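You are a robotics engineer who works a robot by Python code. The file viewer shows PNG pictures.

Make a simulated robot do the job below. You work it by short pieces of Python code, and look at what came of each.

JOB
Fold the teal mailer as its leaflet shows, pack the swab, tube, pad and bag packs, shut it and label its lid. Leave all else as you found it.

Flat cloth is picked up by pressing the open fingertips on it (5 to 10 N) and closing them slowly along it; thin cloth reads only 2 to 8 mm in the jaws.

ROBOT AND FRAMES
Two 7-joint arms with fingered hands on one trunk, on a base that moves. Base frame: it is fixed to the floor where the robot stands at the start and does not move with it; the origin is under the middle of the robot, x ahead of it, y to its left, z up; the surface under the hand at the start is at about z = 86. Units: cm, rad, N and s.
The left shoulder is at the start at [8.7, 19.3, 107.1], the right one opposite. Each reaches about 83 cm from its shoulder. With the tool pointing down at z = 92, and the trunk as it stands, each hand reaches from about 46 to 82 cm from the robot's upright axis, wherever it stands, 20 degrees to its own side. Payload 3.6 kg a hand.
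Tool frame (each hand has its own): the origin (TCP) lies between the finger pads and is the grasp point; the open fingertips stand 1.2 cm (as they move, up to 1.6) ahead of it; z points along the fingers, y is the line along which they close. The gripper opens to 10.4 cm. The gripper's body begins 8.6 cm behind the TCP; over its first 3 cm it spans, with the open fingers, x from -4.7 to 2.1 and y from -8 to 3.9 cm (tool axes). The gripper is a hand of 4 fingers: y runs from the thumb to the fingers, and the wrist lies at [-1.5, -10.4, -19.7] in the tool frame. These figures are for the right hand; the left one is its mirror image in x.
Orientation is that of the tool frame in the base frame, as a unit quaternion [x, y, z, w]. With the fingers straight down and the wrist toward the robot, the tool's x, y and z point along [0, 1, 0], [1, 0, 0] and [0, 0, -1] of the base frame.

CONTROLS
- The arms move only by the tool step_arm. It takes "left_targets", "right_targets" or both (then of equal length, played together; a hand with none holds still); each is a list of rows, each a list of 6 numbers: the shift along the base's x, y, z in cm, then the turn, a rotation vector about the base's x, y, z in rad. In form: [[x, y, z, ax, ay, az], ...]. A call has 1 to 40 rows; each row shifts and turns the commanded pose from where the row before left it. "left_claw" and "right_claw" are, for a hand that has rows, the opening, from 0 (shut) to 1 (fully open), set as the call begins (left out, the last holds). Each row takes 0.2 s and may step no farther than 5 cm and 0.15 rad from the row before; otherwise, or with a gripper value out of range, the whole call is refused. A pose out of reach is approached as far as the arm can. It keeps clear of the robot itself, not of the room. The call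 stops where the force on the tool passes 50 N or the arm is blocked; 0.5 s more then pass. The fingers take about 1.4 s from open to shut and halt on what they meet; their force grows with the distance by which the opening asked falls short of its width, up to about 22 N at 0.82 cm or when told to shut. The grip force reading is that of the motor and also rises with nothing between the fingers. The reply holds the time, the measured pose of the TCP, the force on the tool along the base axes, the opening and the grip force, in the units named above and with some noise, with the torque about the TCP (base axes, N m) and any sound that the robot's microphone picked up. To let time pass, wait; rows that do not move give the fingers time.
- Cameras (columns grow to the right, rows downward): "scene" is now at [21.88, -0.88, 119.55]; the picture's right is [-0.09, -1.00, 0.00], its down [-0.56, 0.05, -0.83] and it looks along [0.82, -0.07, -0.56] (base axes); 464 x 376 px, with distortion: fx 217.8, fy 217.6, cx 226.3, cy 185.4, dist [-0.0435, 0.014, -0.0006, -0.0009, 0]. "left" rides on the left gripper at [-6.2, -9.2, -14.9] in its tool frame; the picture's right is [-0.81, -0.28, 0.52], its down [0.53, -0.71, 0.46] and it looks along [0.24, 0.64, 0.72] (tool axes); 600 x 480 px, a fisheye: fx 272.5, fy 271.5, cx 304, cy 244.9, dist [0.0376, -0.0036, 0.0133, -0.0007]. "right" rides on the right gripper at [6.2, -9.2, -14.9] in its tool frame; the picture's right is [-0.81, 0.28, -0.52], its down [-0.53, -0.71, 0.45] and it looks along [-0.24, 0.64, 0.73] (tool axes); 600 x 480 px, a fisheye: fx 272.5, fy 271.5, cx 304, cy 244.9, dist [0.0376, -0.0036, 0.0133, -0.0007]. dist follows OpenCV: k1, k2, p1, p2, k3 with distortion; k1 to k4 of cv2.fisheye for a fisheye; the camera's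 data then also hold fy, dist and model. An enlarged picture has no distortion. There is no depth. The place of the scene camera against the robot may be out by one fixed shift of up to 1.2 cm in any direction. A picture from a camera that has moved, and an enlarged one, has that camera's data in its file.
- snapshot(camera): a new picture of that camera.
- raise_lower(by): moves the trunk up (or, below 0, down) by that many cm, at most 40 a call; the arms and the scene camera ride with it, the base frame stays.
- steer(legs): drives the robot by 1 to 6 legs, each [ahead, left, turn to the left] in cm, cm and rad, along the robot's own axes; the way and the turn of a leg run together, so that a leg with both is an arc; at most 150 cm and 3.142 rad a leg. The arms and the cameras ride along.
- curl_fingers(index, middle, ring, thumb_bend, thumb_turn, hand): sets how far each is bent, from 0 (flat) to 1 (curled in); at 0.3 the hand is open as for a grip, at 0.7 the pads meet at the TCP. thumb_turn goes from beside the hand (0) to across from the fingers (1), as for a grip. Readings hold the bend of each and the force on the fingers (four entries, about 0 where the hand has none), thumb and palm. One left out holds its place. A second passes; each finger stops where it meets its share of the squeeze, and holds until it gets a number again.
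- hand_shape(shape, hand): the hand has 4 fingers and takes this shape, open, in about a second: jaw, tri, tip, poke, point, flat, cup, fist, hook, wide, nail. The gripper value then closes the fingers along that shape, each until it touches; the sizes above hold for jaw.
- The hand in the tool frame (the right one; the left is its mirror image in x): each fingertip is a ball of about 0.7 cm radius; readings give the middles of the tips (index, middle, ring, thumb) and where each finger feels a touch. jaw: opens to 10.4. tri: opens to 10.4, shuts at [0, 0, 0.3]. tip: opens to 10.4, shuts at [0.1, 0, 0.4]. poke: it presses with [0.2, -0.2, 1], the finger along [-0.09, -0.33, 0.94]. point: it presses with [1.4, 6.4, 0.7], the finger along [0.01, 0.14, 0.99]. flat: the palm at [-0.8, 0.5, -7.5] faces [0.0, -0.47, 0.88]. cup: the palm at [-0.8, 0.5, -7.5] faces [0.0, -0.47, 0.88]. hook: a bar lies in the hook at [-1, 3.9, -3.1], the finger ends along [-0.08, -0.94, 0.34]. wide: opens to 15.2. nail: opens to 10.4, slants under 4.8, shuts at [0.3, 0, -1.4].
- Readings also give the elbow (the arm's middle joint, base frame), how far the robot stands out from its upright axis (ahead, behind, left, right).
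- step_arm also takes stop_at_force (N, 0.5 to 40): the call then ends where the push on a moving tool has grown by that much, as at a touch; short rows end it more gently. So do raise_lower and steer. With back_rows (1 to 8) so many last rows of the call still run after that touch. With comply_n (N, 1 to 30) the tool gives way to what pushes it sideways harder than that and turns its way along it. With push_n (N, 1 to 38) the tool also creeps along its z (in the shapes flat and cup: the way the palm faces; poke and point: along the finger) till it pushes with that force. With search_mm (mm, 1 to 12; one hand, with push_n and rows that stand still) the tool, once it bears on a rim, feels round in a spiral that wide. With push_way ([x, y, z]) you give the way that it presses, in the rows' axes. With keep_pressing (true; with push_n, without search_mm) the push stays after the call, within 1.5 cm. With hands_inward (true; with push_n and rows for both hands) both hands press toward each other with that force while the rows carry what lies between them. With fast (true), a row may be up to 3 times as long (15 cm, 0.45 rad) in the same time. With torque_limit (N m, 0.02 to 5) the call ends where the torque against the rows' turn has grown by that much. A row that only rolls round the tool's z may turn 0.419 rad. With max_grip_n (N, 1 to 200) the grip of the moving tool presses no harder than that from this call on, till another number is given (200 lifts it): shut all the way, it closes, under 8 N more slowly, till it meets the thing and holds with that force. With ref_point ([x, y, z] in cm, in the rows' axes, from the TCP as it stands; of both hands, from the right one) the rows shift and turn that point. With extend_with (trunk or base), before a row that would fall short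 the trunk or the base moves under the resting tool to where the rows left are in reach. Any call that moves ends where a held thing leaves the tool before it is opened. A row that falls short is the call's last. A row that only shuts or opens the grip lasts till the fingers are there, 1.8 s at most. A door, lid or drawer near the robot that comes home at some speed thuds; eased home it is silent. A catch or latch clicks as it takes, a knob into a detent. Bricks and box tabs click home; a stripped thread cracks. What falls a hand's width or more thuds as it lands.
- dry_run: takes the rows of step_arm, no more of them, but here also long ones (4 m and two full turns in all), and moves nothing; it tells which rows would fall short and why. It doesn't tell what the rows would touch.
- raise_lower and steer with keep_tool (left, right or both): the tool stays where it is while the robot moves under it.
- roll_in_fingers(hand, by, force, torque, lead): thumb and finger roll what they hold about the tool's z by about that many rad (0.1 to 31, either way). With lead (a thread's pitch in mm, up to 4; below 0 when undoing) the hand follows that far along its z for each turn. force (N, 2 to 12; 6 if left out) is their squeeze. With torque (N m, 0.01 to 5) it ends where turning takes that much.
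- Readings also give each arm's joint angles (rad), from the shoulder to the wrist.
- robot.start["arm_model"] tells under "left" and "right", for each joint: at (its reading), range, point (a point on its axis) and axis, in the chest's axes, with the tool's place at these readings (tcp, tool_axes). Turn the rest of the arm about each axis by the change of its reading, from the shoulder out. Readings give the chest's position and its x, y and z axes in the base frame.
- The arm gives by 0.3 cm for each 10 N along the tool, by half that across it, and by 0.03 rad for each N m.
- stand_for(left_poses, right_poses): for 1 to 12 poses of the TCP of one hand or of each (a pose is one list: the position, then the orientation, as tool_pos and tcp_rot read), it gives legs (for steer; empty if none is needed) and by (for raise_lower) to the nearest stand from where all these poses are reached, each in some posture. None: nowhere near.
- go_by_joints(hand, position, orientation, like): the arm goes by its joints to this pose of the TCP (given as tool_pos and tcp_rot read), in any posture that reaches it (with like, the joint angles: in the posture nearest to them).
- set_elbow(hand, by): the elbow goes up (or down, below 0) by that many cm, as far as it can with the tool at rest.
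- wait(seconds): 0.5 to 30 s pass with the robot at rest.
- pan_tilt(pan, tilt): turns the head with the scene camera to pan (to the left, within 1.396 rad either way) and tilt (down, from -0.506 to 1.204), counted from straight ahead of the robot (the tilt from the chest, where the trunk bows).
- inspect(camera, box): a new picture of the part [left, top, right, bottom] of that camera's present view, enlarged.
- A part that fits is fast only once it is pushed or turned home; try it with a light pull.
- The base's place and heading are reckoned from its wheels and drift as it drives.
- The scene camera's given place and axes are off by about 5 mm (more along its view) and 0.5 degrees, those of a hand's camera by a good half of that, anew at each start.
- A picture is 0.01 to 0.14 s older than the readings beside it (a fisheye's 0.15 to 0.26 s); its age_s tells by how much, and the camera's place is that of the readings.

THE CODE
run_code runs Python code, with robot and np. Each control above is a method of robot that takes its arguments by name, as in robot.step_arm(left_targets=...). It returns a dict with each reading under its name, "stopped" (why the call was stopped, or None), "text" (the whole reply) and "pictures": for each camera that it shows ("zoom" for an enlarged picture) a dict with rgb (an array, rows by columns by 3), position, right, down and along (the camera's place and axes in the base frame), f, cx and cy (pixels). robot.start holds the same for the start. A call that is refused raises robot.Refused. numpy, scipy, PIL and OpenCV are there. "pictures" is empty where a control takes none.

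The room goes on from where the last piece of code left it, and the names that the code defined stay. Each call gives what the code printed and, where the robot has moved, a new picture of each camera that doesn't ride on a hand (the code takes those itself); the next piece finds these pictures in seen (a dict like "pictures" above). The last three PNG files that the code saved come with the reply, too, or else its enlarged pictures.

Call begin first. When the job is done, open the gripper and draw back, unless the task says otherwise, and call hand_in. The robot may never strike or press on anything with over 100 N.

Request:
begin()

```text
The code runs in /workdir/runs/start0.
time_s: 0.0
left_tool_pos: [42.04, 29.46, 103.96]
left_tcp_rot: [0.707, 0.707, 0.0, 0.0]
left_wrist_force: [-0.9, -0.3, -0.5]
left_torque: [0.0, -0.03, 0.04]
left_width: 10.37
left_gripper_force: 0.1
left_shape: jaw
left_bend: [0.3, 0.3, 0.3, 0.3, 0.97]
left_finger forces: [0.0, 0.1, 0.0, 0.1, 0.0, 0.1]
left_fingertips: [[-0.56, 5.77, 0.23], [1.1, 5.81, 0.42], [2.82, 6.02, 0.0], [0.03, -5.91, 0.19]]
left_joint angles: [1.609, 1.178, -0.202, 2.271, 1.4, -1.946, 0.778]
left_elbow: [20.45, 48.05, 102.64]
right_tool_pos: [55.81, -12.92, 108.08]
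right_tcp_rot: [0.707, 0.708, 0.0, 0.0]
right_wrist_force: [1.3, 0.8, -0.5]
right_torque: [-0.02, 0.01, -0.01]
right_width: 10.36
right_gripper_force: 0.1
right_shape: jaw
right_bend: [0.3, 0.3, 0.3, 0.3, 0.97]
right_finger forces: [0.0, 0.0, 0.0, 0.0, 0.0, 0.1]
right_fingertips: [[0.67, 5.79, 0.32], [-1.07, 5.87, 0.44], [-2.75, 5.92, 0.07], [-0.01, -5.92, 0.22]]
right_joint angles: [2.236, 0.616, -0.958, 1.775, -1.995, 1.883, -2.197]
right_elbow: [35.41, -35.09, 110.47]
trunk travel left (down, up): [-30.0, 23.6]
robot x, y, heading: [0.07, 0.12, -0.002]
stands out: [63.4, 28.4, 55.6, 43.0]
chest position: [7.05, 0.0, 108.25]
chest axes: [[0.8266, 0.0, -0.5628], [0.0, 1.0, 0.0], [0.5628, 0.0, 0.8266]]
head pan, tilt: [-0.087, 0.6]
at 0 s; pictures: scene
```

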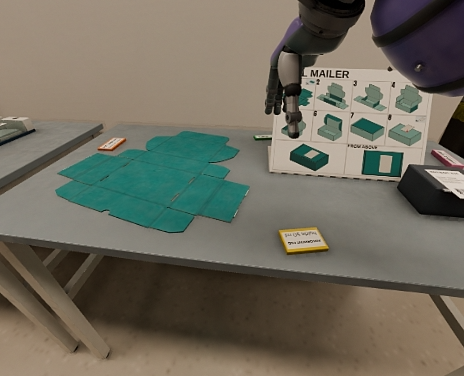

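```python
print(robot.start.keys())
print(robot.start['arm_model'])
import PIL.Image as I
def save(p,name,scale=1):
    im=I.fromarray(p['rgb'])
    if scale!=1: im=im.resize((int(im.width*scale),int(im.height*scale)),I.LANCZOS)
    im.save(name)
r=robot.inspect(camera='scene',box=[260,55,440,190])
print({k:(v if k!='rgb' else v.shape) for k,v in r['pictures']['zoom'].items()})
save(r['pictures']['zoom'],'a.png')
r=robot.inspect(camera='scene',box=[45,115,265,245])
save(r['pictures']['zoom'],'b.png')
r=robot.snapshot(camera='right')
print({k:(v if k!='rgb' else v.shape) for k,v in r['pictures']['right'].items()})
save(r['pictures']['right'],'c.png')
```

```text
dict_keys(['stopped', 'text', 'time_s', 'left_tool_pos', 'left_tcp_rot', 'left_wrist_force', 'left_torque', 'left_width', 'left_gripper_force', 'left_shape', 'left_bend', 'left_finger forces', 'left_fingertips', 'left_joint angles', 'left_elbow', 'right_tool_pos', 'right_tcp_rot', 'right_wrist_force', 'right_torque', 'right_width', 'right_gripper_force', 'right_shape', 'right_bend', 'right_finger forces', 'right_fingertips', 'right_joint angles', 'right_elbow', 'trunk travel left (down, up)', 'robot x, y, heading', 'stands out', 'chest position', 'chest axes', 'head pan, tilt', 'pictures', 'arm_model'])
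{'left': {'at': [1.60902, 1.17845, -0.20176, 2.27067, 1.3994, -1.94517, 0.77911], 'range': [[-1.15192, 2.96706], [-0.40143, 2.56563], [-2.56563, 2.56563], [0.03491, 2.51327], [-2.86234, 2.86234], [-2.00713, 2.00713], [-3.00197, 3.00197]], 'point': [[2.0, 12.46, 0.0], [2.0, 19.26, 0.0], [5.58, 27.91, 0.14], [14.35, 47.87, 3.33], [14.26, 43.76, 12.08], [11.65, 30.95, 26.67], [16.85, 30.95, 24.9]], 'axis': [[0.0, -1.0, 0.0], [-0.0382, 0.0, 0.9993], [-0.3821, -0.924, -0.0146], [0.9122, -0.3746, -0.1657], [0.1332, 0.6538, -0.7449], [-0.2261, -0.7117, -0.6651], [-0.9468, 0.0001, 0.3218]], 'slides': [False, False, False, False, False, False, False], 'tcp': [31.38, 29.45, 16.23], 'tool_axes': [[0.0, 1.0, -0.0002], [0.8268, 0.0001, 0.5625], [0.5625, -0.0002, -0.8268]]}, 'right': {'at': [2.23577, 0.61697, -0.95836, 1.7757, -1.99578, 1.88391, -2.19667], 'range': [[-1.15192, 2.96706], [-0.40143, 2.56563], [-2.56563, 2.56563], [0.03491, 2.51327], [-2.86234, 2.86234], [-2.00713, 2.00713], [-3.00197, 3.00197]], 'point': [[2.0, -12.46, 0.0], [2.0, -19.26, 0.0], [8.01, -24.68, 4.71], [22.08, -35.37, 17.87], [22.88, -29.51, 25.53], [20.66, -14.41, 37.79], [25.87, -14.41, 36.03]], 'axis': [[0.0, -1.0, 0.0], [0.617, 0.0, -0.787], [0.6419, -0.5785, 0.5033], [-0.7666, -0.4689, 0.4387], [-0.1132, 0.7712, 0.6265], [-0.2598, 0.5856, -0.7678], [0.9472, 0.0, -0.3206]], 'slides': [False, False, False, False, False, False, False], 'tcp': [40.41, -12.91, 27.39], 'tool_axes': [[0.0, 1.0, -0.0002], [0.8261, 0.0002, 0.5636], [0.5636, -0.0002, -0.8261]]}}
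{'position': array([ 21.88,  -0.88, 119.55]), 'right': array([-0.0868, -0.9962,  0.    ]), 'down': array([-0.5621,  0.049 , -0.8256]), 'along': array([ 0.8225, -0.0717, -0.5642]), 'f': 537.8, 'cx': -83.4, 'cy': 350.6, 'age_s': 0.045, 'rgb': (380, 464, 3)}
{'position': array([ 46.6 ,  -6.63, 122.94]), 'right': array([ 0.2747, -0.8091,  0.5196]), 'down': array([-0.7118, -0.5344, -0.4559]), 'along': array([ 0.6465, -0.2446, -0.7227]), 'f': 272.5, 'cx': 304.0, 'cy': 244.9, 'fy': 271.5, 'dist': array([ 0.0376, -0.0036,  0.0133, -0.0007]), 'model': 'fisheye', 'age_s': 0.186, 'rgb': (480, 600, 3)}
at 0 s; pictures: a.png, b.png, c.png
```

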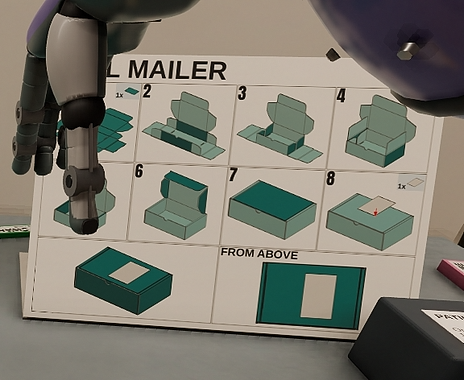

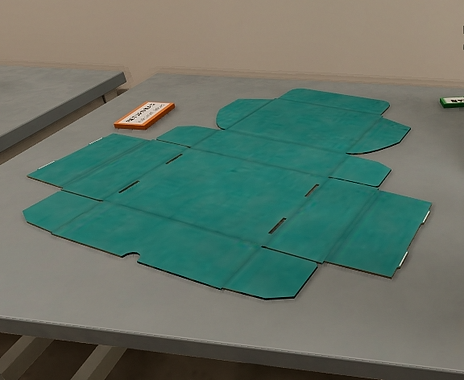

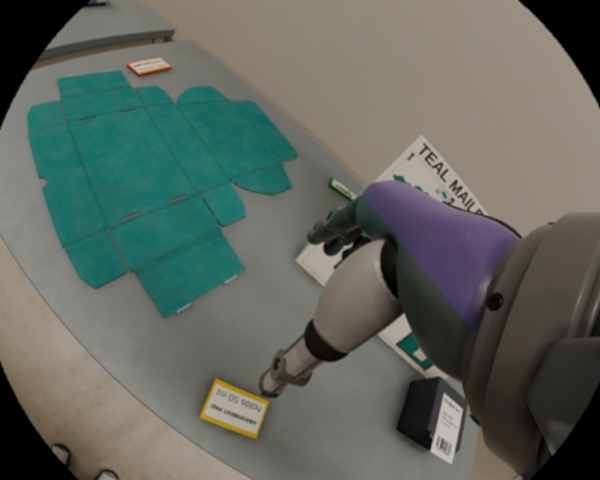

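```python
import cv2, json
from scipy.spatial.transform import Rotation as Rot
np.set_printoptions(precision=2,suppress=True,linewidth=150)
r=robot.step_arm(right_targets=[[-3,-4,0,0,0,0]]*5)
print(r['text'])
r=robot.pan_tilt(pan=-0.4,tilt=0.55)
s=robot.snapshot(camera='scene')['pictures']['scene']
save(s,'a.png',2)
print({k:v for k,v in s.items() if k!='rgb'})
```

```text
time_s: 1.6
left_tool_pos: [42.08, 29.5, 103.94]
left_tcp_rot: [0.707, 0.707, 0.0, 0.0]
left_wrist_force: [0.4, -0.2, 0.2]
left_torque: [0.01, 0.02, 0.01]
left_width: 10.37
left_gripper_force: 0.0
left_shape: jaw
left_bend: [0.3, 0.3, 0.3, 0.3, 0.97]
left_finger forces: [0.0, 0.1, 0.0, 0.0, 0.0, 0.0]
left_fingertips: [[-0.56, 5.77, 0.23], [1.1, 5.81, 0.42], [2.82, 6.02, 0.0], [0.03, -5.91, 0.19]]
left_joint angles: [1.604, 1.176, -0.199, 2.271, 1.398, -1.946, 0.778]
left_elbow: [20.85, 47.67, 102.9]
right_tool_pos: [40.83, -32.79, 108.35]
right_tcp_rot: [0.706, 0.708, 0.0, 0.0]
right_wrist_force: [0.2, 0.2, -1.5]
right_torque: [0.0, -0.03, -0.03]
right_width: 10.39
right_gripper_force: 0.0
right_shape: jaw
right_bend: [0.3, 0.3, 0.3, 0.3, 0.97]
right_finger forces: [0.0, 0.0, 0.0, 0.0, 0.0, 0.0]
right_fingertips: [[0.67, 5.79, 0.32], [-1.07, 5.87, 0.44], [-2.75, 5.92, 0.07], [-0.01, -5.92, 0.22]]
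right_joint angles: [2.279, 1.452, -0.874, 2.152, -1.531, 1.74, -2.461]
right_elbow: [14.42, -50.02, 109.58]
right joints allow a turn about the tool's z of: [0.524, -0.349]
trunk travel left (down, up): [-30.0, 23.6]
robot x, y, heading: [0.08, 0.13, -0.002]
stands out: [49.7, 28.4, 55.6, 56.8]
chest position: [7.08, 0.03, 108.3]
chest axes: [[0.8267, -0.0001, -0.5627], [-0.0001, 1.0, -0.0002], [0.5627, 0.0002, 0.8267]]
head pan, tilt: [-0.087, 0.6]
{'position': array([ 21.27,  -4.02, 120.1 ]), 'right': array([-0.39, -0.92,  0.  ]), 'down': array([-0.48,  0.2 , -0.85]), 'along': array([ 0.78, -0.33, -0.52]), 'f': 217.8, 'cx': 226.3, 'cy': 185.4, 'fy': 217.6, 'dist': array([-0.04,  0.01, -0.  , -0.  ,  0.  ]), 'model': 'radial', 'age_s': 0.045}
at 3 s; pictures: scene, a.png
```

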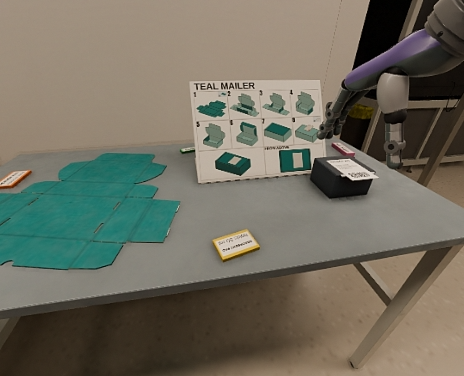

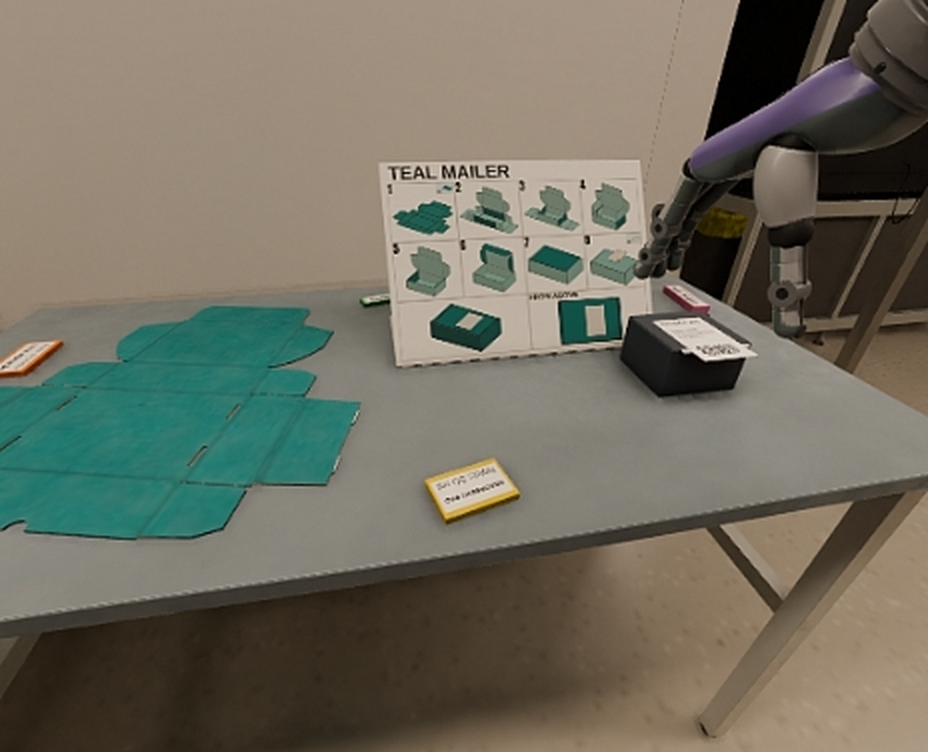

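```python
def zoom(box,name,cam='scene',scale=2):
    p=robot.inspect(camera=cam,box=box)['pictures']['zoom']
    save(p,name,scale); return p
zoom([188,76,264,138],'a.png')
zoom([254,76,330,138],'b.png')
zoom([190,112,330,190],'c.png')
```

```text
at 3 s; pictures: a.png, b.png, c.png
```

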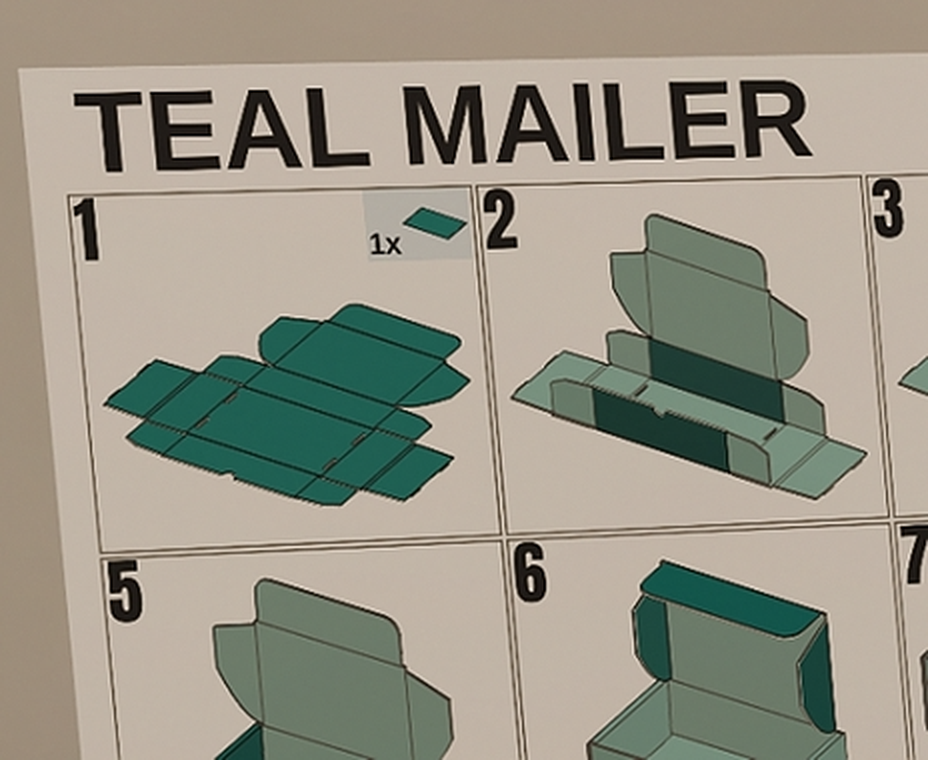

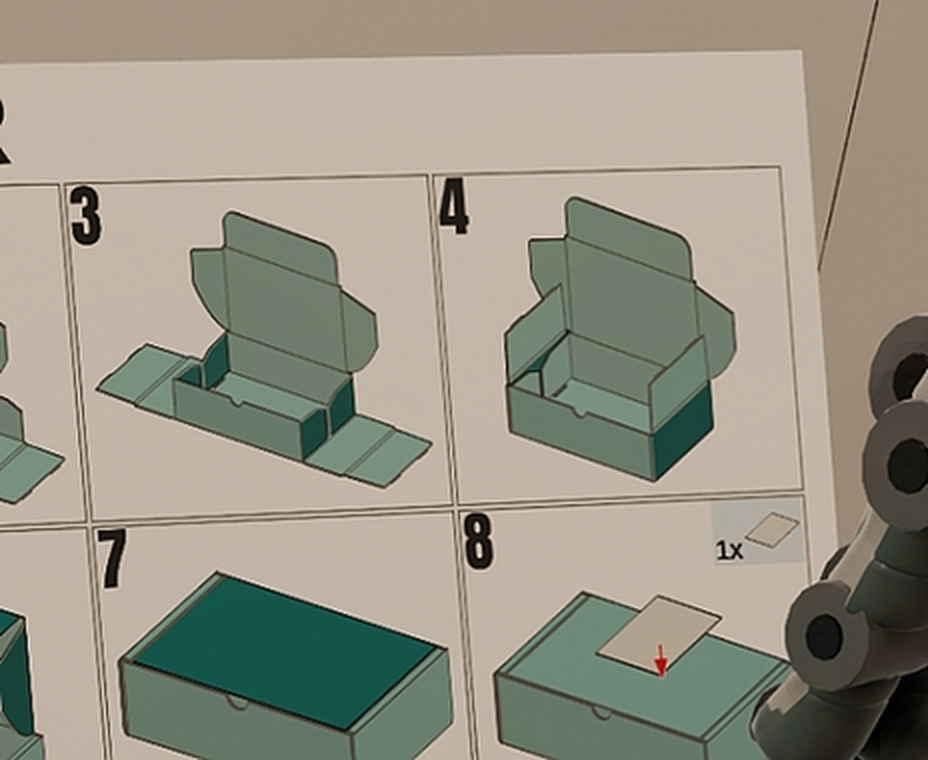

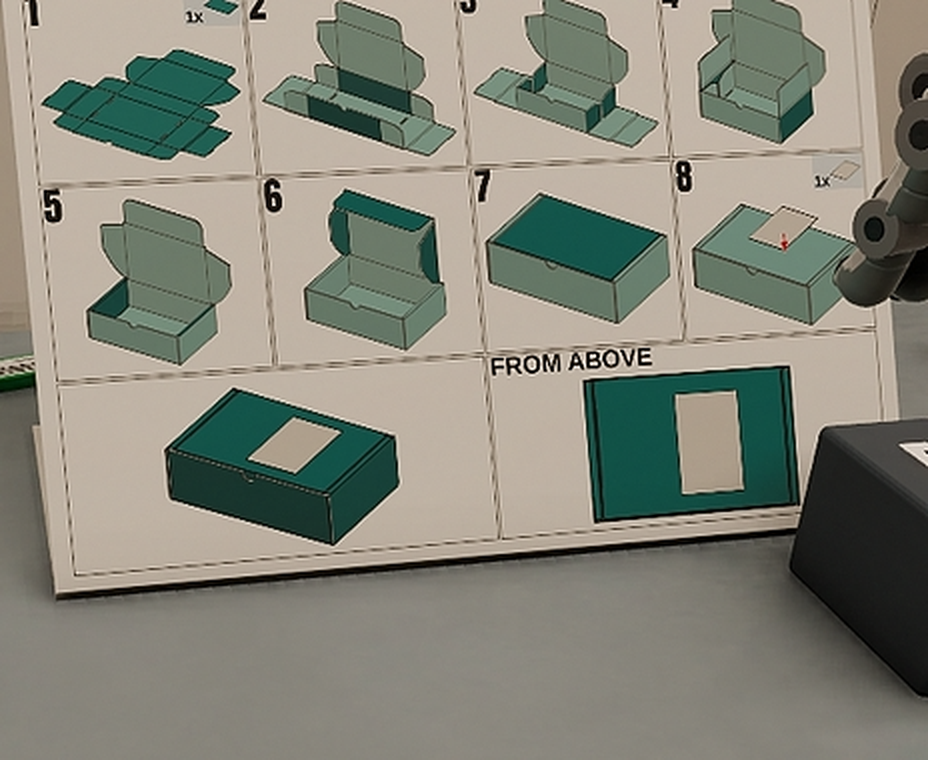

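```python
zoom([298,128,388,202],'a.png')
zoom([200,215,275,275],'b.png')
zoom([165,125,225,175],'c.png')
```

```text
at 3 s; pictures: a.png, b.png, c.png
```

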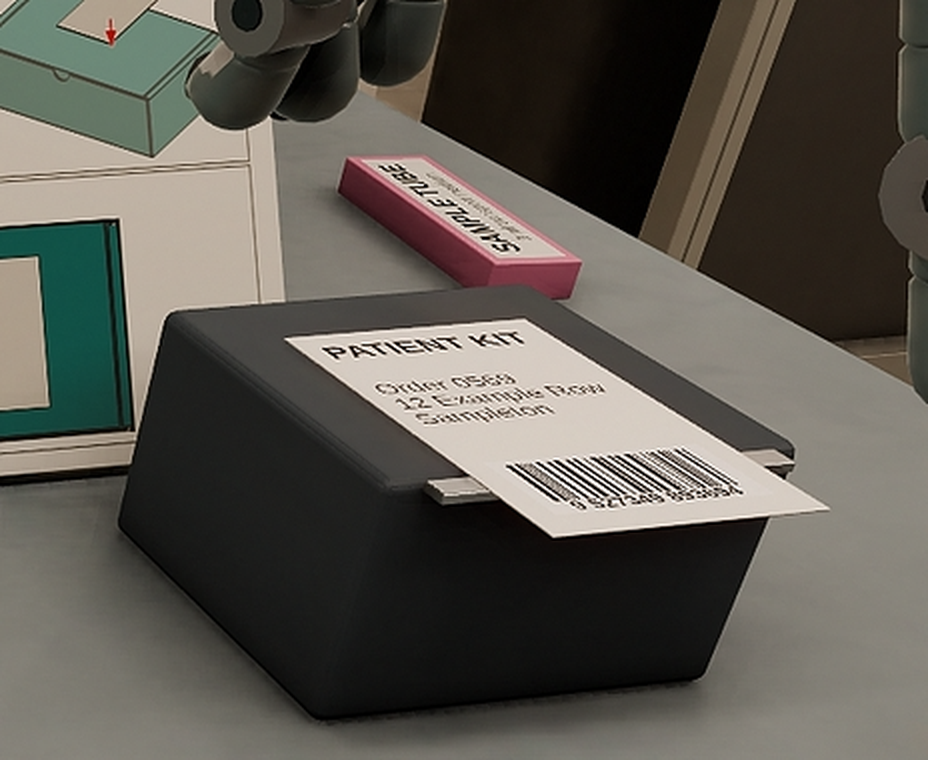

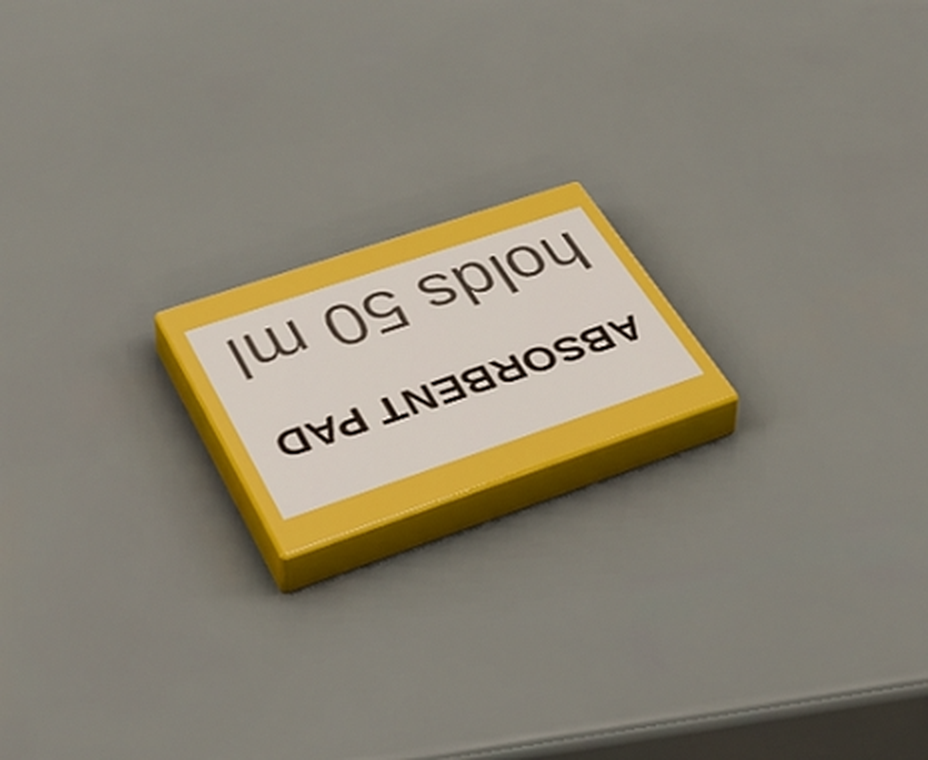

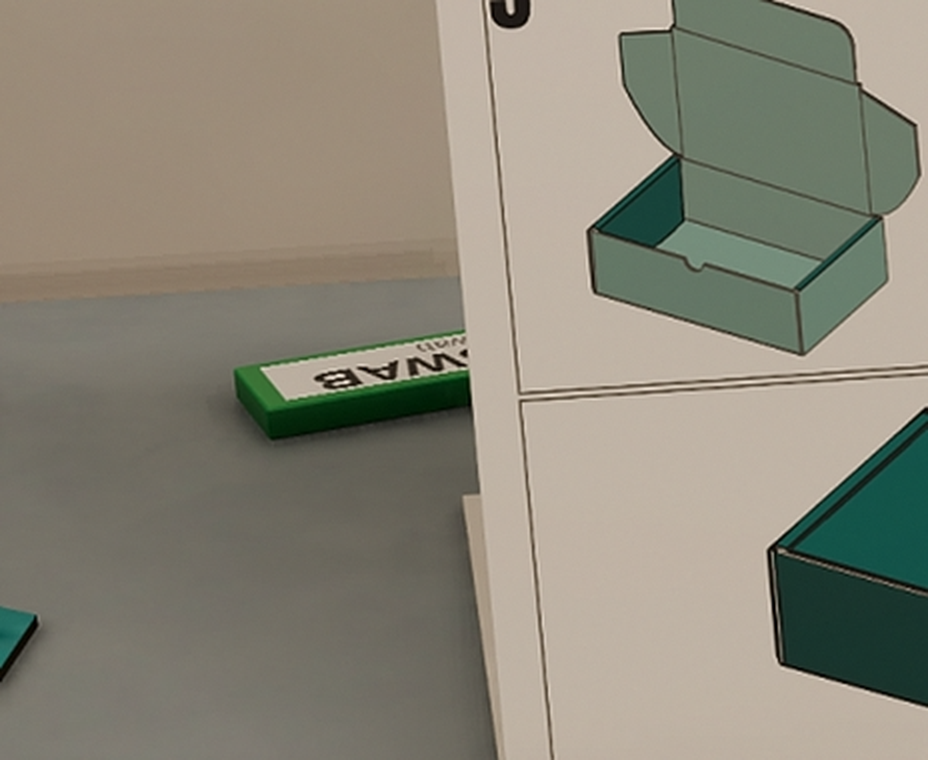

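```python
r=robot.pan_tilt(pan=0.45,tilt=0.6)
s=robot.snapshot(camera='scene')['pictures']['scene']
save(s,'a.png',2)
s=robot.snapshot(camera='left')['pictures']['left']
save(s,'b.png',1.5)
s=robot.snapshot(camera='right')['pictures']['right']
save(s,'c.png',1.5)
```

```text
at 4 s; pictures: scene, a.png, b.png, c.png
```

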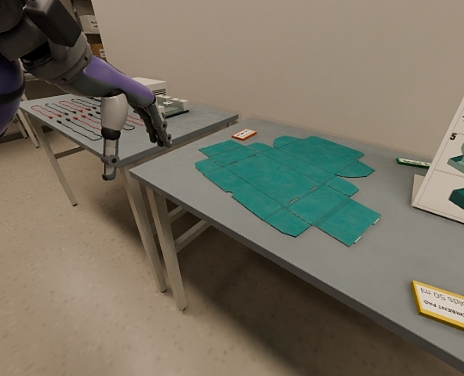

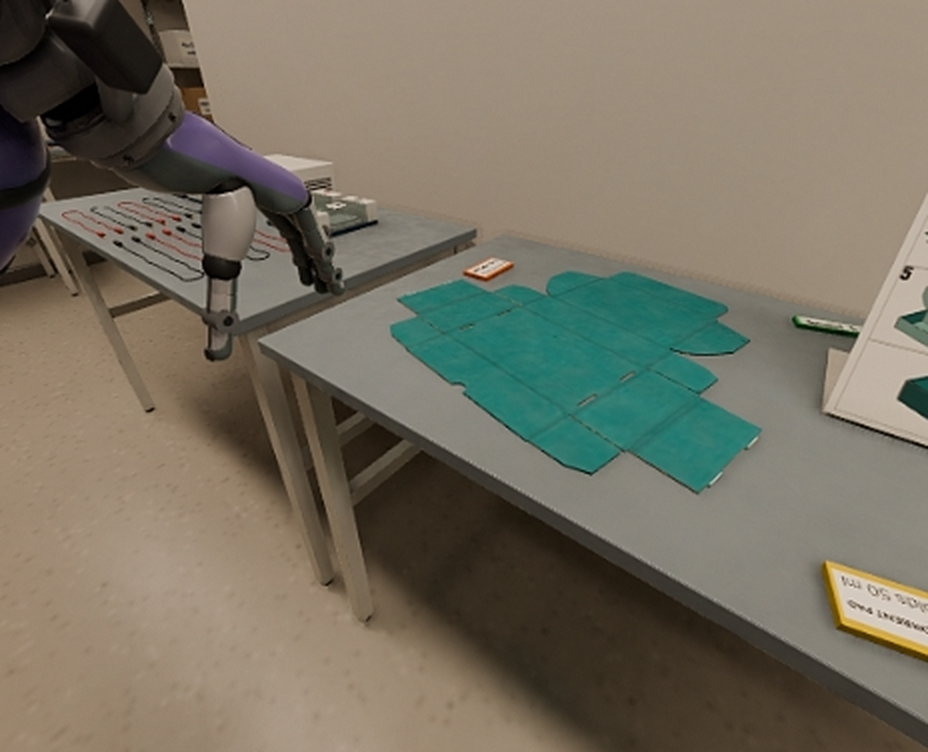

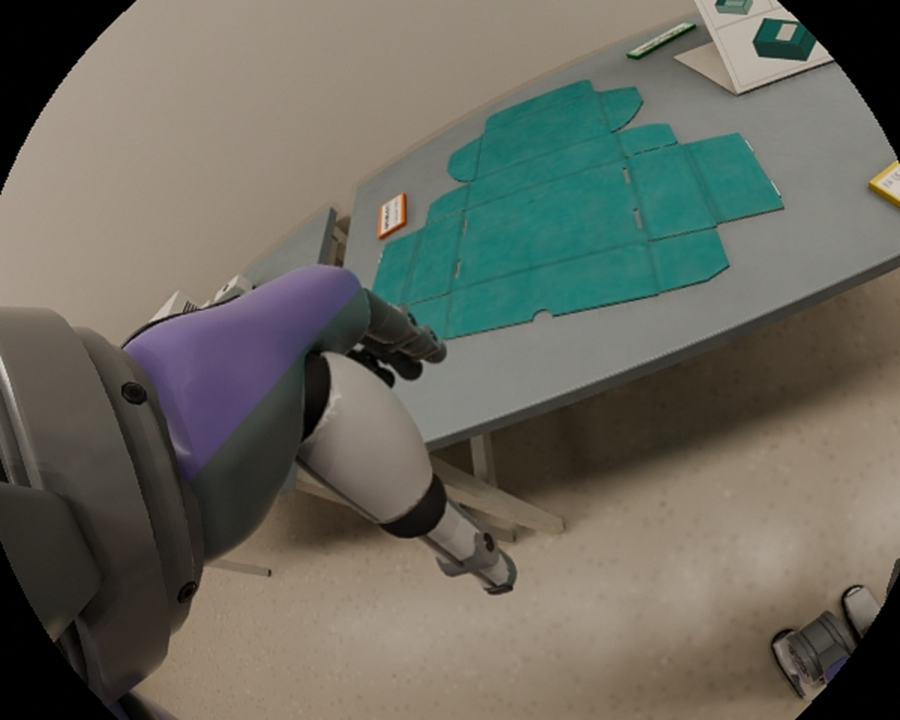

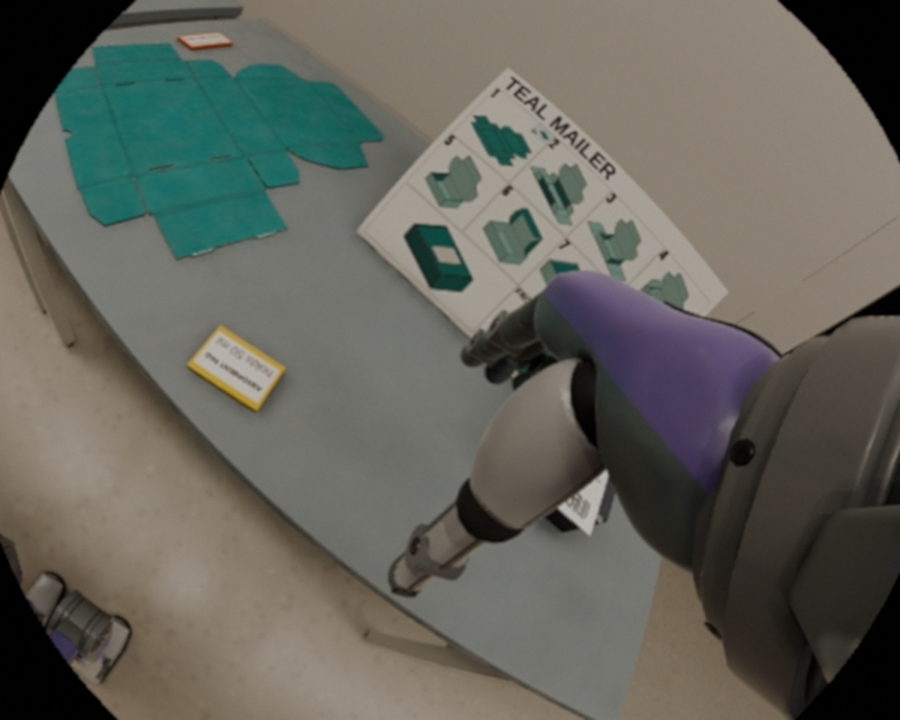

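```python
def cam_R(p): return np.array([p['right'],p['down'],p['along']],float)
def project(p,P):
    P=np.asarray(P,float); sh=P.shape[:-1]; P=P.reshape(-1,3)
    C=(P-np.array(p['position']))@cam_R(p).T
    fx=p['f']; fy=p.get('fy',fx); m=p.get('model')
    if m=='fisheye':
        k=p['dist']; rr=np.hypot(C[:,0],C[:,1])+1e-12; th=np.arctan2(rr,C[:,2])
        td=th*(1+k[0]*th**2+k[1]*th**4+k[2]*th**6+k[3]*th**8)
        x=C[:,0]/rr*td; y=C[:,1]/rr*td
    else:
        z=np.where(C[:,2]>1e-3,C[:,2],1e-3)
        x=C[:,0]/z; y=C[:,1]/z
        if m is not None and 'dist' in p:
            k1,k2,p1,p2,k3=p['dist']; r2=x*x+y*y; g=1+k1*r2+k2*r2**2+k3*r2**3
            x,y=x*g+2*p1*x*y+p2*(r2+2*x*x), y*g+p1*(r2+2*y*y)+2*p2*x*y
    return np.stack([fx*x+p['cx'],fy*y+p['cy']],-1).reshape(*sh,2)
def ray(p,uv):
    uv=np.asarray(uv,float).reshape(-1,1,2)
    fx=p['f']; fy=p.get('fy',fx); m=p.get('model')
    K=np.array([[fx,0,p['cx']],[0,fy,p['cy']],[0,0,1.]])
    if m=='fisheye':
        k=p['dist']; x=(uv[:,0,0]-p['cx'])/fx; y=(uv[:,0,1]-p['cy'])/fy; td=np.hypot(x,y)+1e-12; th=td.copy()
        for _ in range(30): th=td/(1+k[0]*th**2+k[1]*th**4+k[2]*th**6+k[3]*th**8)
        d=np.stack([x/td*np.sin(th),y/td*np.sin(th),np.cos(th)],-1)
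    else:
        n=cv2.undistortPoints(uv,K,np.array(p['dist'],float) if m else None)[:,0]
        d=np.c_[n,np.ones(len(n))]
    d=d@cam_R(p); return d/np.linalg.norm(d,axis=1,keepdims=True)
def onz(p,uv,z):
    d=ray(p,uv); o=np.array(p['position']); t=(z-o[2])/d[:,2]; return o+d*t[:,None]
def tri(obs):
    A=np.zeros((3,3)); b=np.zeros(3); L=[]
    for p,uv in obs:
        d=ray(p,uv)[0]; o=np.array(p['position']); M=np.eye(3)-np.outer(d,d); A+=M; b+=M@o; L.append((M,o))
    X=np.linalg.solve(A,b); return X,[round(float(np.linalg.norm(M@(X-o))),2) for M,o in L]
def topdown(p,x0,x1,y0,y1,z,res=12,grid=5):
    xs=np.arange(x1,x0,-1/res); ys=np.arange(y1,y0,-1/res)
    X,Y=np.meshgrid(xs,ys,indexing='ij'); uv=project(p,np.stack([X,Y,np.full_like(X,z)],-1)).astype(np.float32)
    im=cv2.remap(p['rgb'],uv[...,0],uv[...,1],cv2.INTER_CUBIC)
    if grid:
        ov=im.copy()
        for x in np.arange(np.ceil(x0/grid)*grid,x1,grid):
            r_=int(round((x1-x)*res)); cv2.line(ov,(0,r_),(im.shape[1],r_),(255,255,0),1); cv2.putText(im,str(int(x)),(2,r_-2),0,0.4,(255,255,255),1)
        for y in np.arange(np.ceil(y0/grid)*grid,y1,grid):
            c=int(round((y1-y)*res)); cv2.line(ov,(c,0),(c,im.shape[0]),(255,255,0),1); cv2.putText(im,str(int(y)),(c+2,12),0,0.4,(255,255,255),1)
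        im=cv2.addWeighted(im,0.75,ov,0.25,0)
    return im
def snap(c): return robot.snapshot(camera=c)['pictures'][c]
def sv(im,name): I.fromarray(im).save(name)
S=snap('scene'); Lc=snap('left'); Rc=snap('right')
sv(topdown(S,45,115,-15,65,86),'a.png')
sv(topdown(Lc,45,115,-15,65,86),'b.png')
sv(topdown(Rc,40,115,-70,30,86,res=10),'c.png')
```

```text
at 4 s; pictures: a.png, b.png, c.png
```

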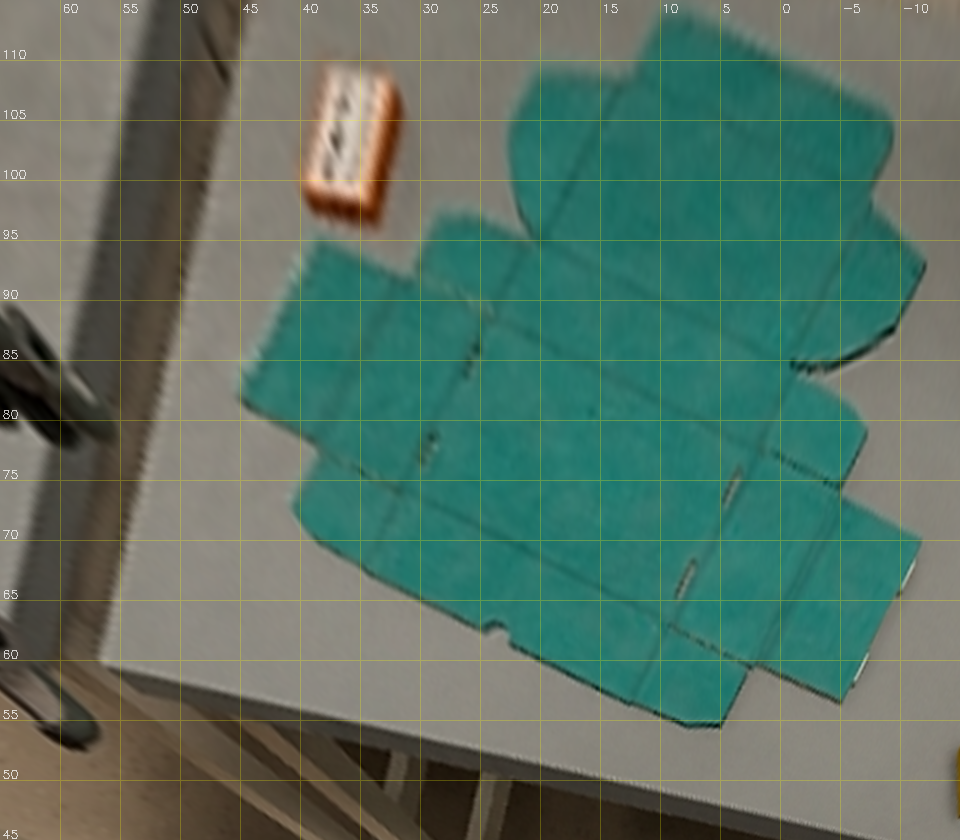

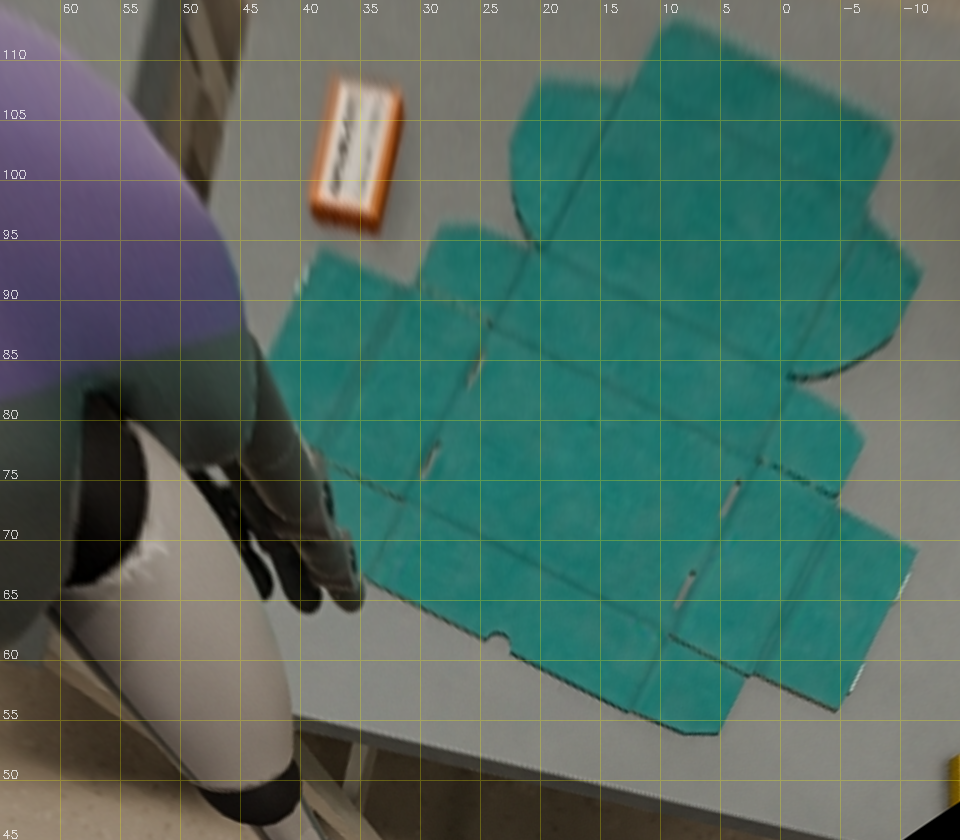

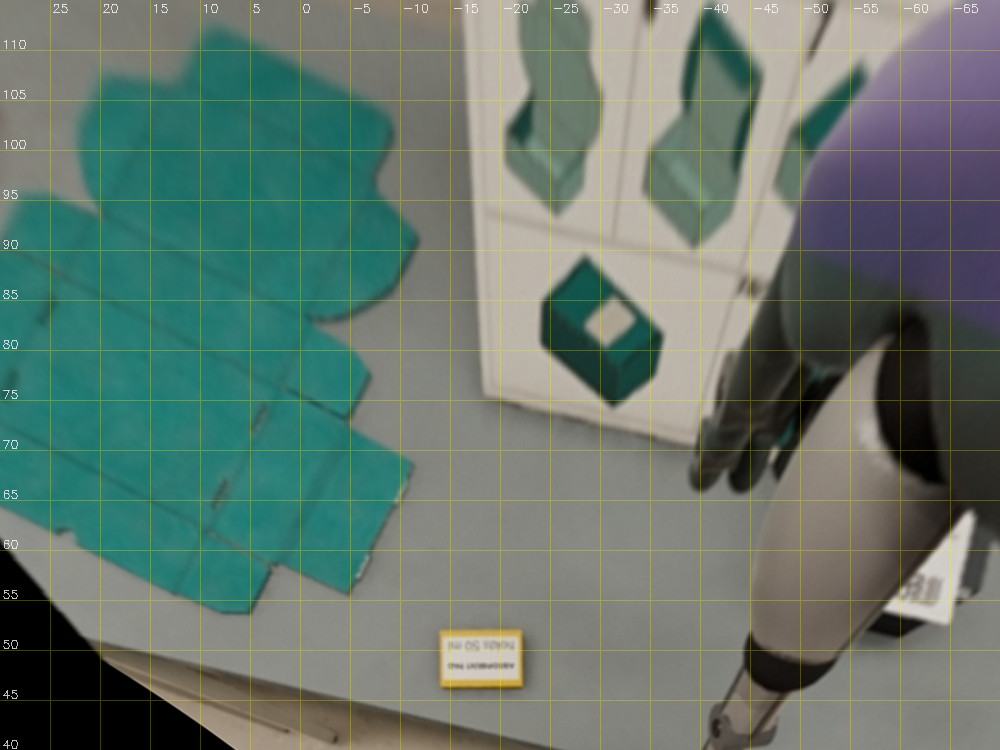

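```python
zoom([265,185,345,250],'a.png')
zoom([315,185,395,250],'b.png')
zoom([225,120,275,160],'c.png')
```

```text
at 4 s; pictures: a.png, b.png, c.png
```

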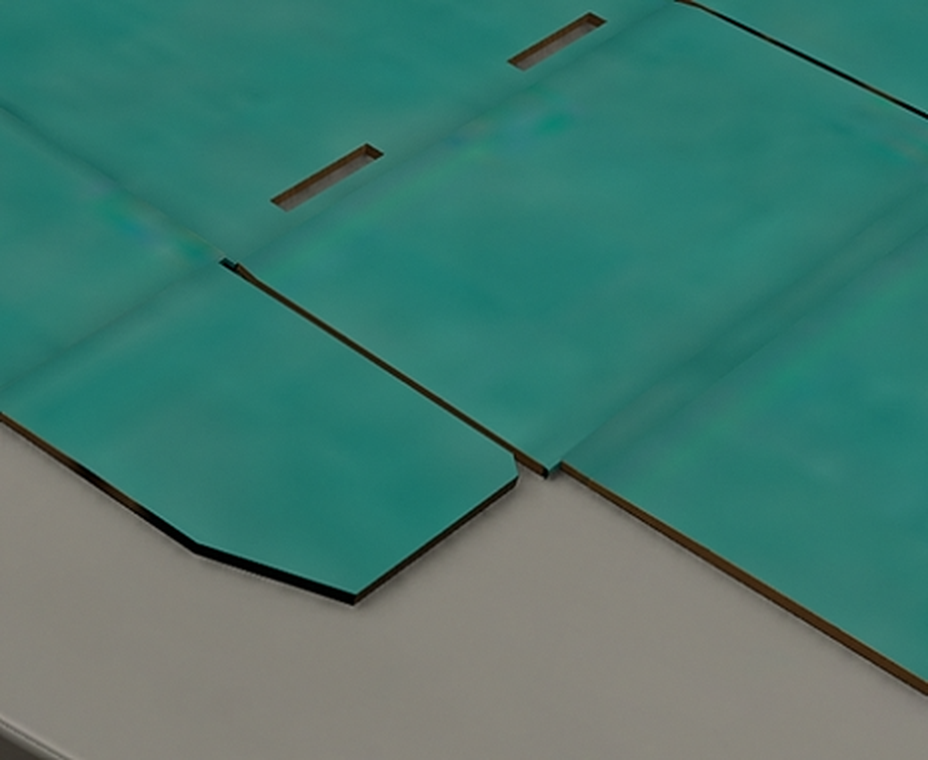

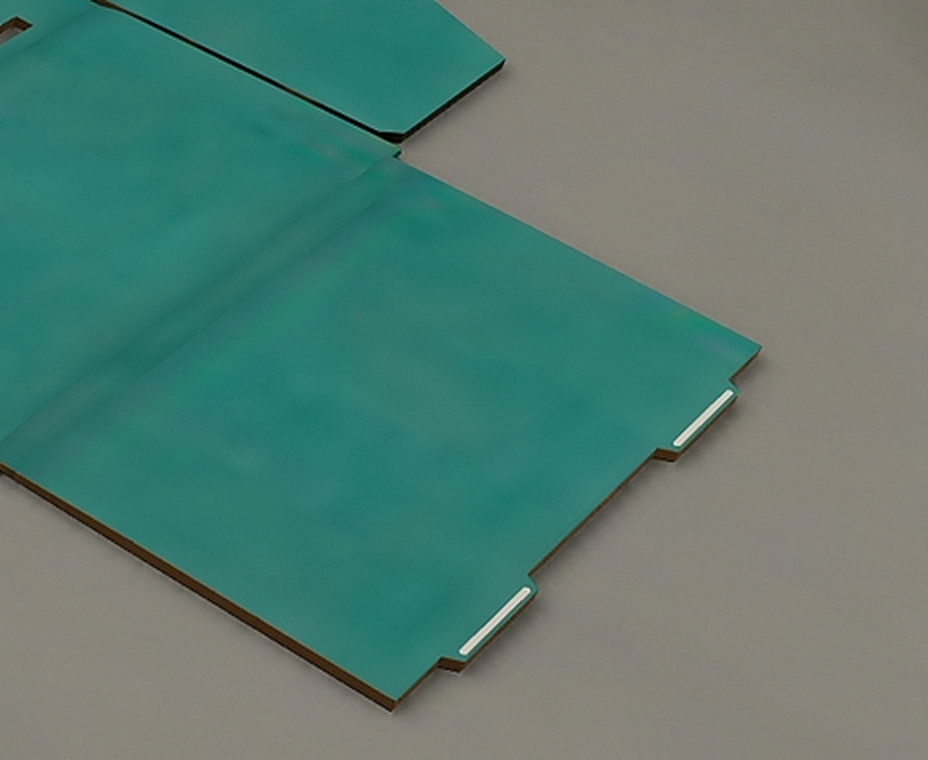

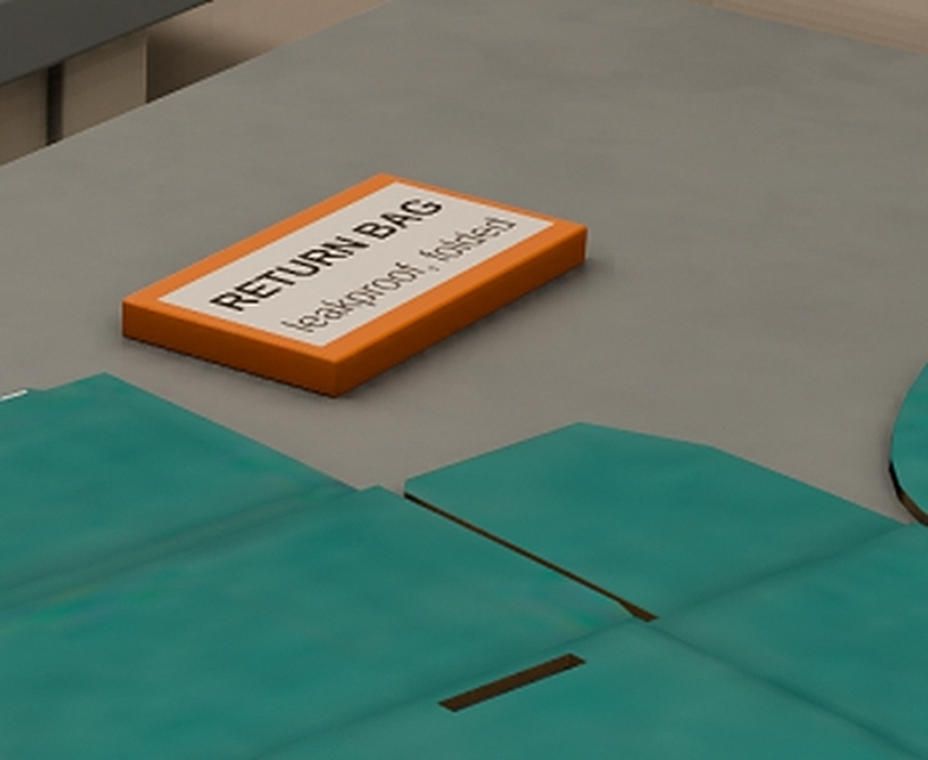

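```python
r=robot.pan_tilt(pan=0.0,tilt=1.2)
s=snap('scene'); save(s,'a.png',2)
print({k:v for k,v in s.items() if k!='rgb'})
print('wheel from left cam', onz(Lc,[[548,428],[575,410]],8))
print('wheel from right cam', onz(Rc,[[55,420],[30,400]],8))
print('table legs', onz(S,[[182,308],[162,291]],0))
```

```text
{'position': array([ 17.95,   0.  , 114.56]), 'right': array([ 0., -1.,  0.]), 'down': array([-0.93, -0.  , -0.36]), 'along': array([ 0.36,  0.  , -0.93]), 'f': 217.8, 'cx': 226.3, 'cy': 185.4, 'fy': 217.6, 'dist': array([-0.04,  0.01, -0.  , -0.  ,  0.  ]), 'model': 'radial', 'age_s': 0.023}
wheel from left cam [[ 3.53  3.86  8.  ]
 [ 3.67 -7.23  8.  ]]
wheel from right cam [[ 2.77 -3.46  8.  ]
 [ 3.77  7.92  8.  ]]
table legs [[62.79 51.01  0.  ]
 [65.69 66.89  0.  ]]
at 6 s; pictures: scene, a.png
```

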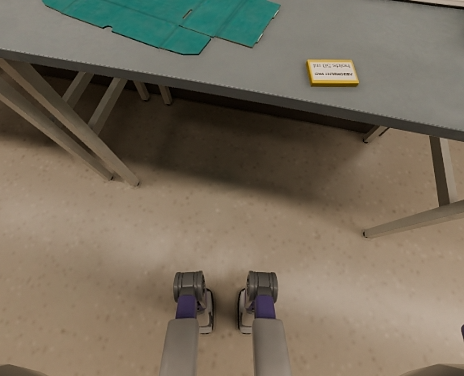

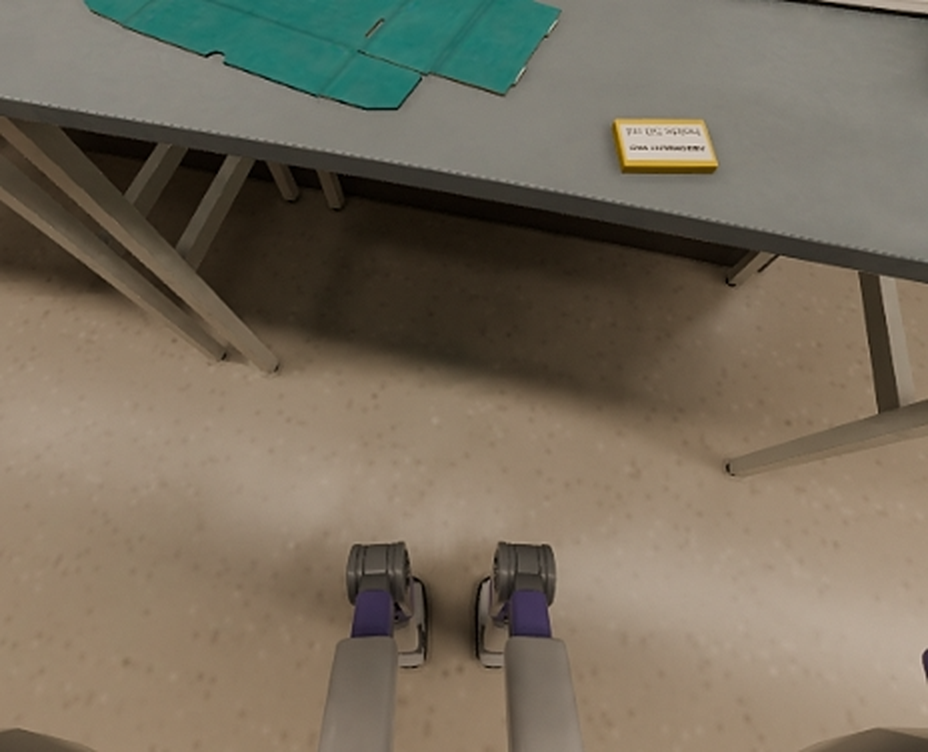

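```python
r=robot.raise_lower(by=15); print(r['text'])
r=robot.pan_tilt(pan=0.0,tilt=0.75); print(r['chest position'],r['chest axes'])
s=snap('scene'); save(s,'a.png',2)
print({k:v for k,v in s.items() if k!='rgb'})
```

```text
time_s: 8.2
left_tool_pos: [42.13, 29.5, 118.85]
left_tcp_rot: [0.707, 0.707, -0.001, -0.002]
left_wrist_force: [0.3, -0.3, -0.2]
left_torque: [-0.02, 0.03, 0.01]
left_width: 10.37
left_gripper_force: 0.0
left_shape: jaw
left_bend: [0.3, 0.3, 0.3, 0.3, 0.97]
left_finger forces: [0.0, 0.1, 0.0, 0.0, 0.0, 0.0]
left_fingertips: [[-0.56, 5.77, 0.23], [1.1, 5.81, 0.42], [2.82, 6.02, 0.0], [0.03, -5.91, 0.19]]
left_joint angles: [1.51, 1.141, -0.337, 2.178, 1.335, -1.913, 0.735]
left_elbow: [19.46, 47.18, 118.26]
right_tool_pos: [40.82, -32.98, 123.02]
right_tcp_rot: [0.707, 0.708, 0.001, -0.001]
right_wrist_force: [-0.1, -0.2, 0.1]
right_torque: [0.01, 0.0, 0.0]
right_width: 10.39
right_gripper_force: 0.1
right_shape: jaw
right_bend: [0.3, 0.3, 0.3, 0.3, 0.97]
right_finger forces: [0.0, 0.1, 0.0, 0.1, 0.0, 0.1]
right_fingertips: [[0.67, 5.79, 0.32], [-1.07, 5.87, 0.44], [-2.75, 5.92, 0.07], [-0.01, -5.92, 0.22]]
right_joint angles: [1.749, 1.297, -0.511, 2.075, -1.66, 1.847, -2.492]
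right_elbow: [15.78, -48.73, 122.17]
trunk travel left (down, up): [-45.0, 8.6]
robot x, y, heading: [0.07, 0.12, -0.002]
stands out: [49.7, 26.0, 55.0, 56.3]
chest position: [3.98, -0.08, 122.74]
chest axes: [[0.918, 0.0, -0.3966], [0.0, 1.0, 0.0], [0.3966, 0.0, 0.918]]
head pan, tilt: [0.0, 1.199]
[3.96, -0.08, 122.74] [[0.9181, 0.0, -0.3964], [0.0, 1.0, 0.0], [0.3964, 0.0, 0.9181]]
{'position': array([ 17.07,   0.  , 133.44]), 'right': array([ 0., -1.,  0.]), 'down': array([-0.68, -0.  , -0.73]), 'along': array([ 0.73,  0.  , -0.68]), 'f': 217.8, 'cx': 226.3, 'cy': 185.4, 'fy': 217.6, 'dist': array([-0.04,  0.01, -0.  , -0.  ,  0.  ]), 'model': 'radial', 'age_s': 0.052}
at 9 s; pictures: scene, a.png
```

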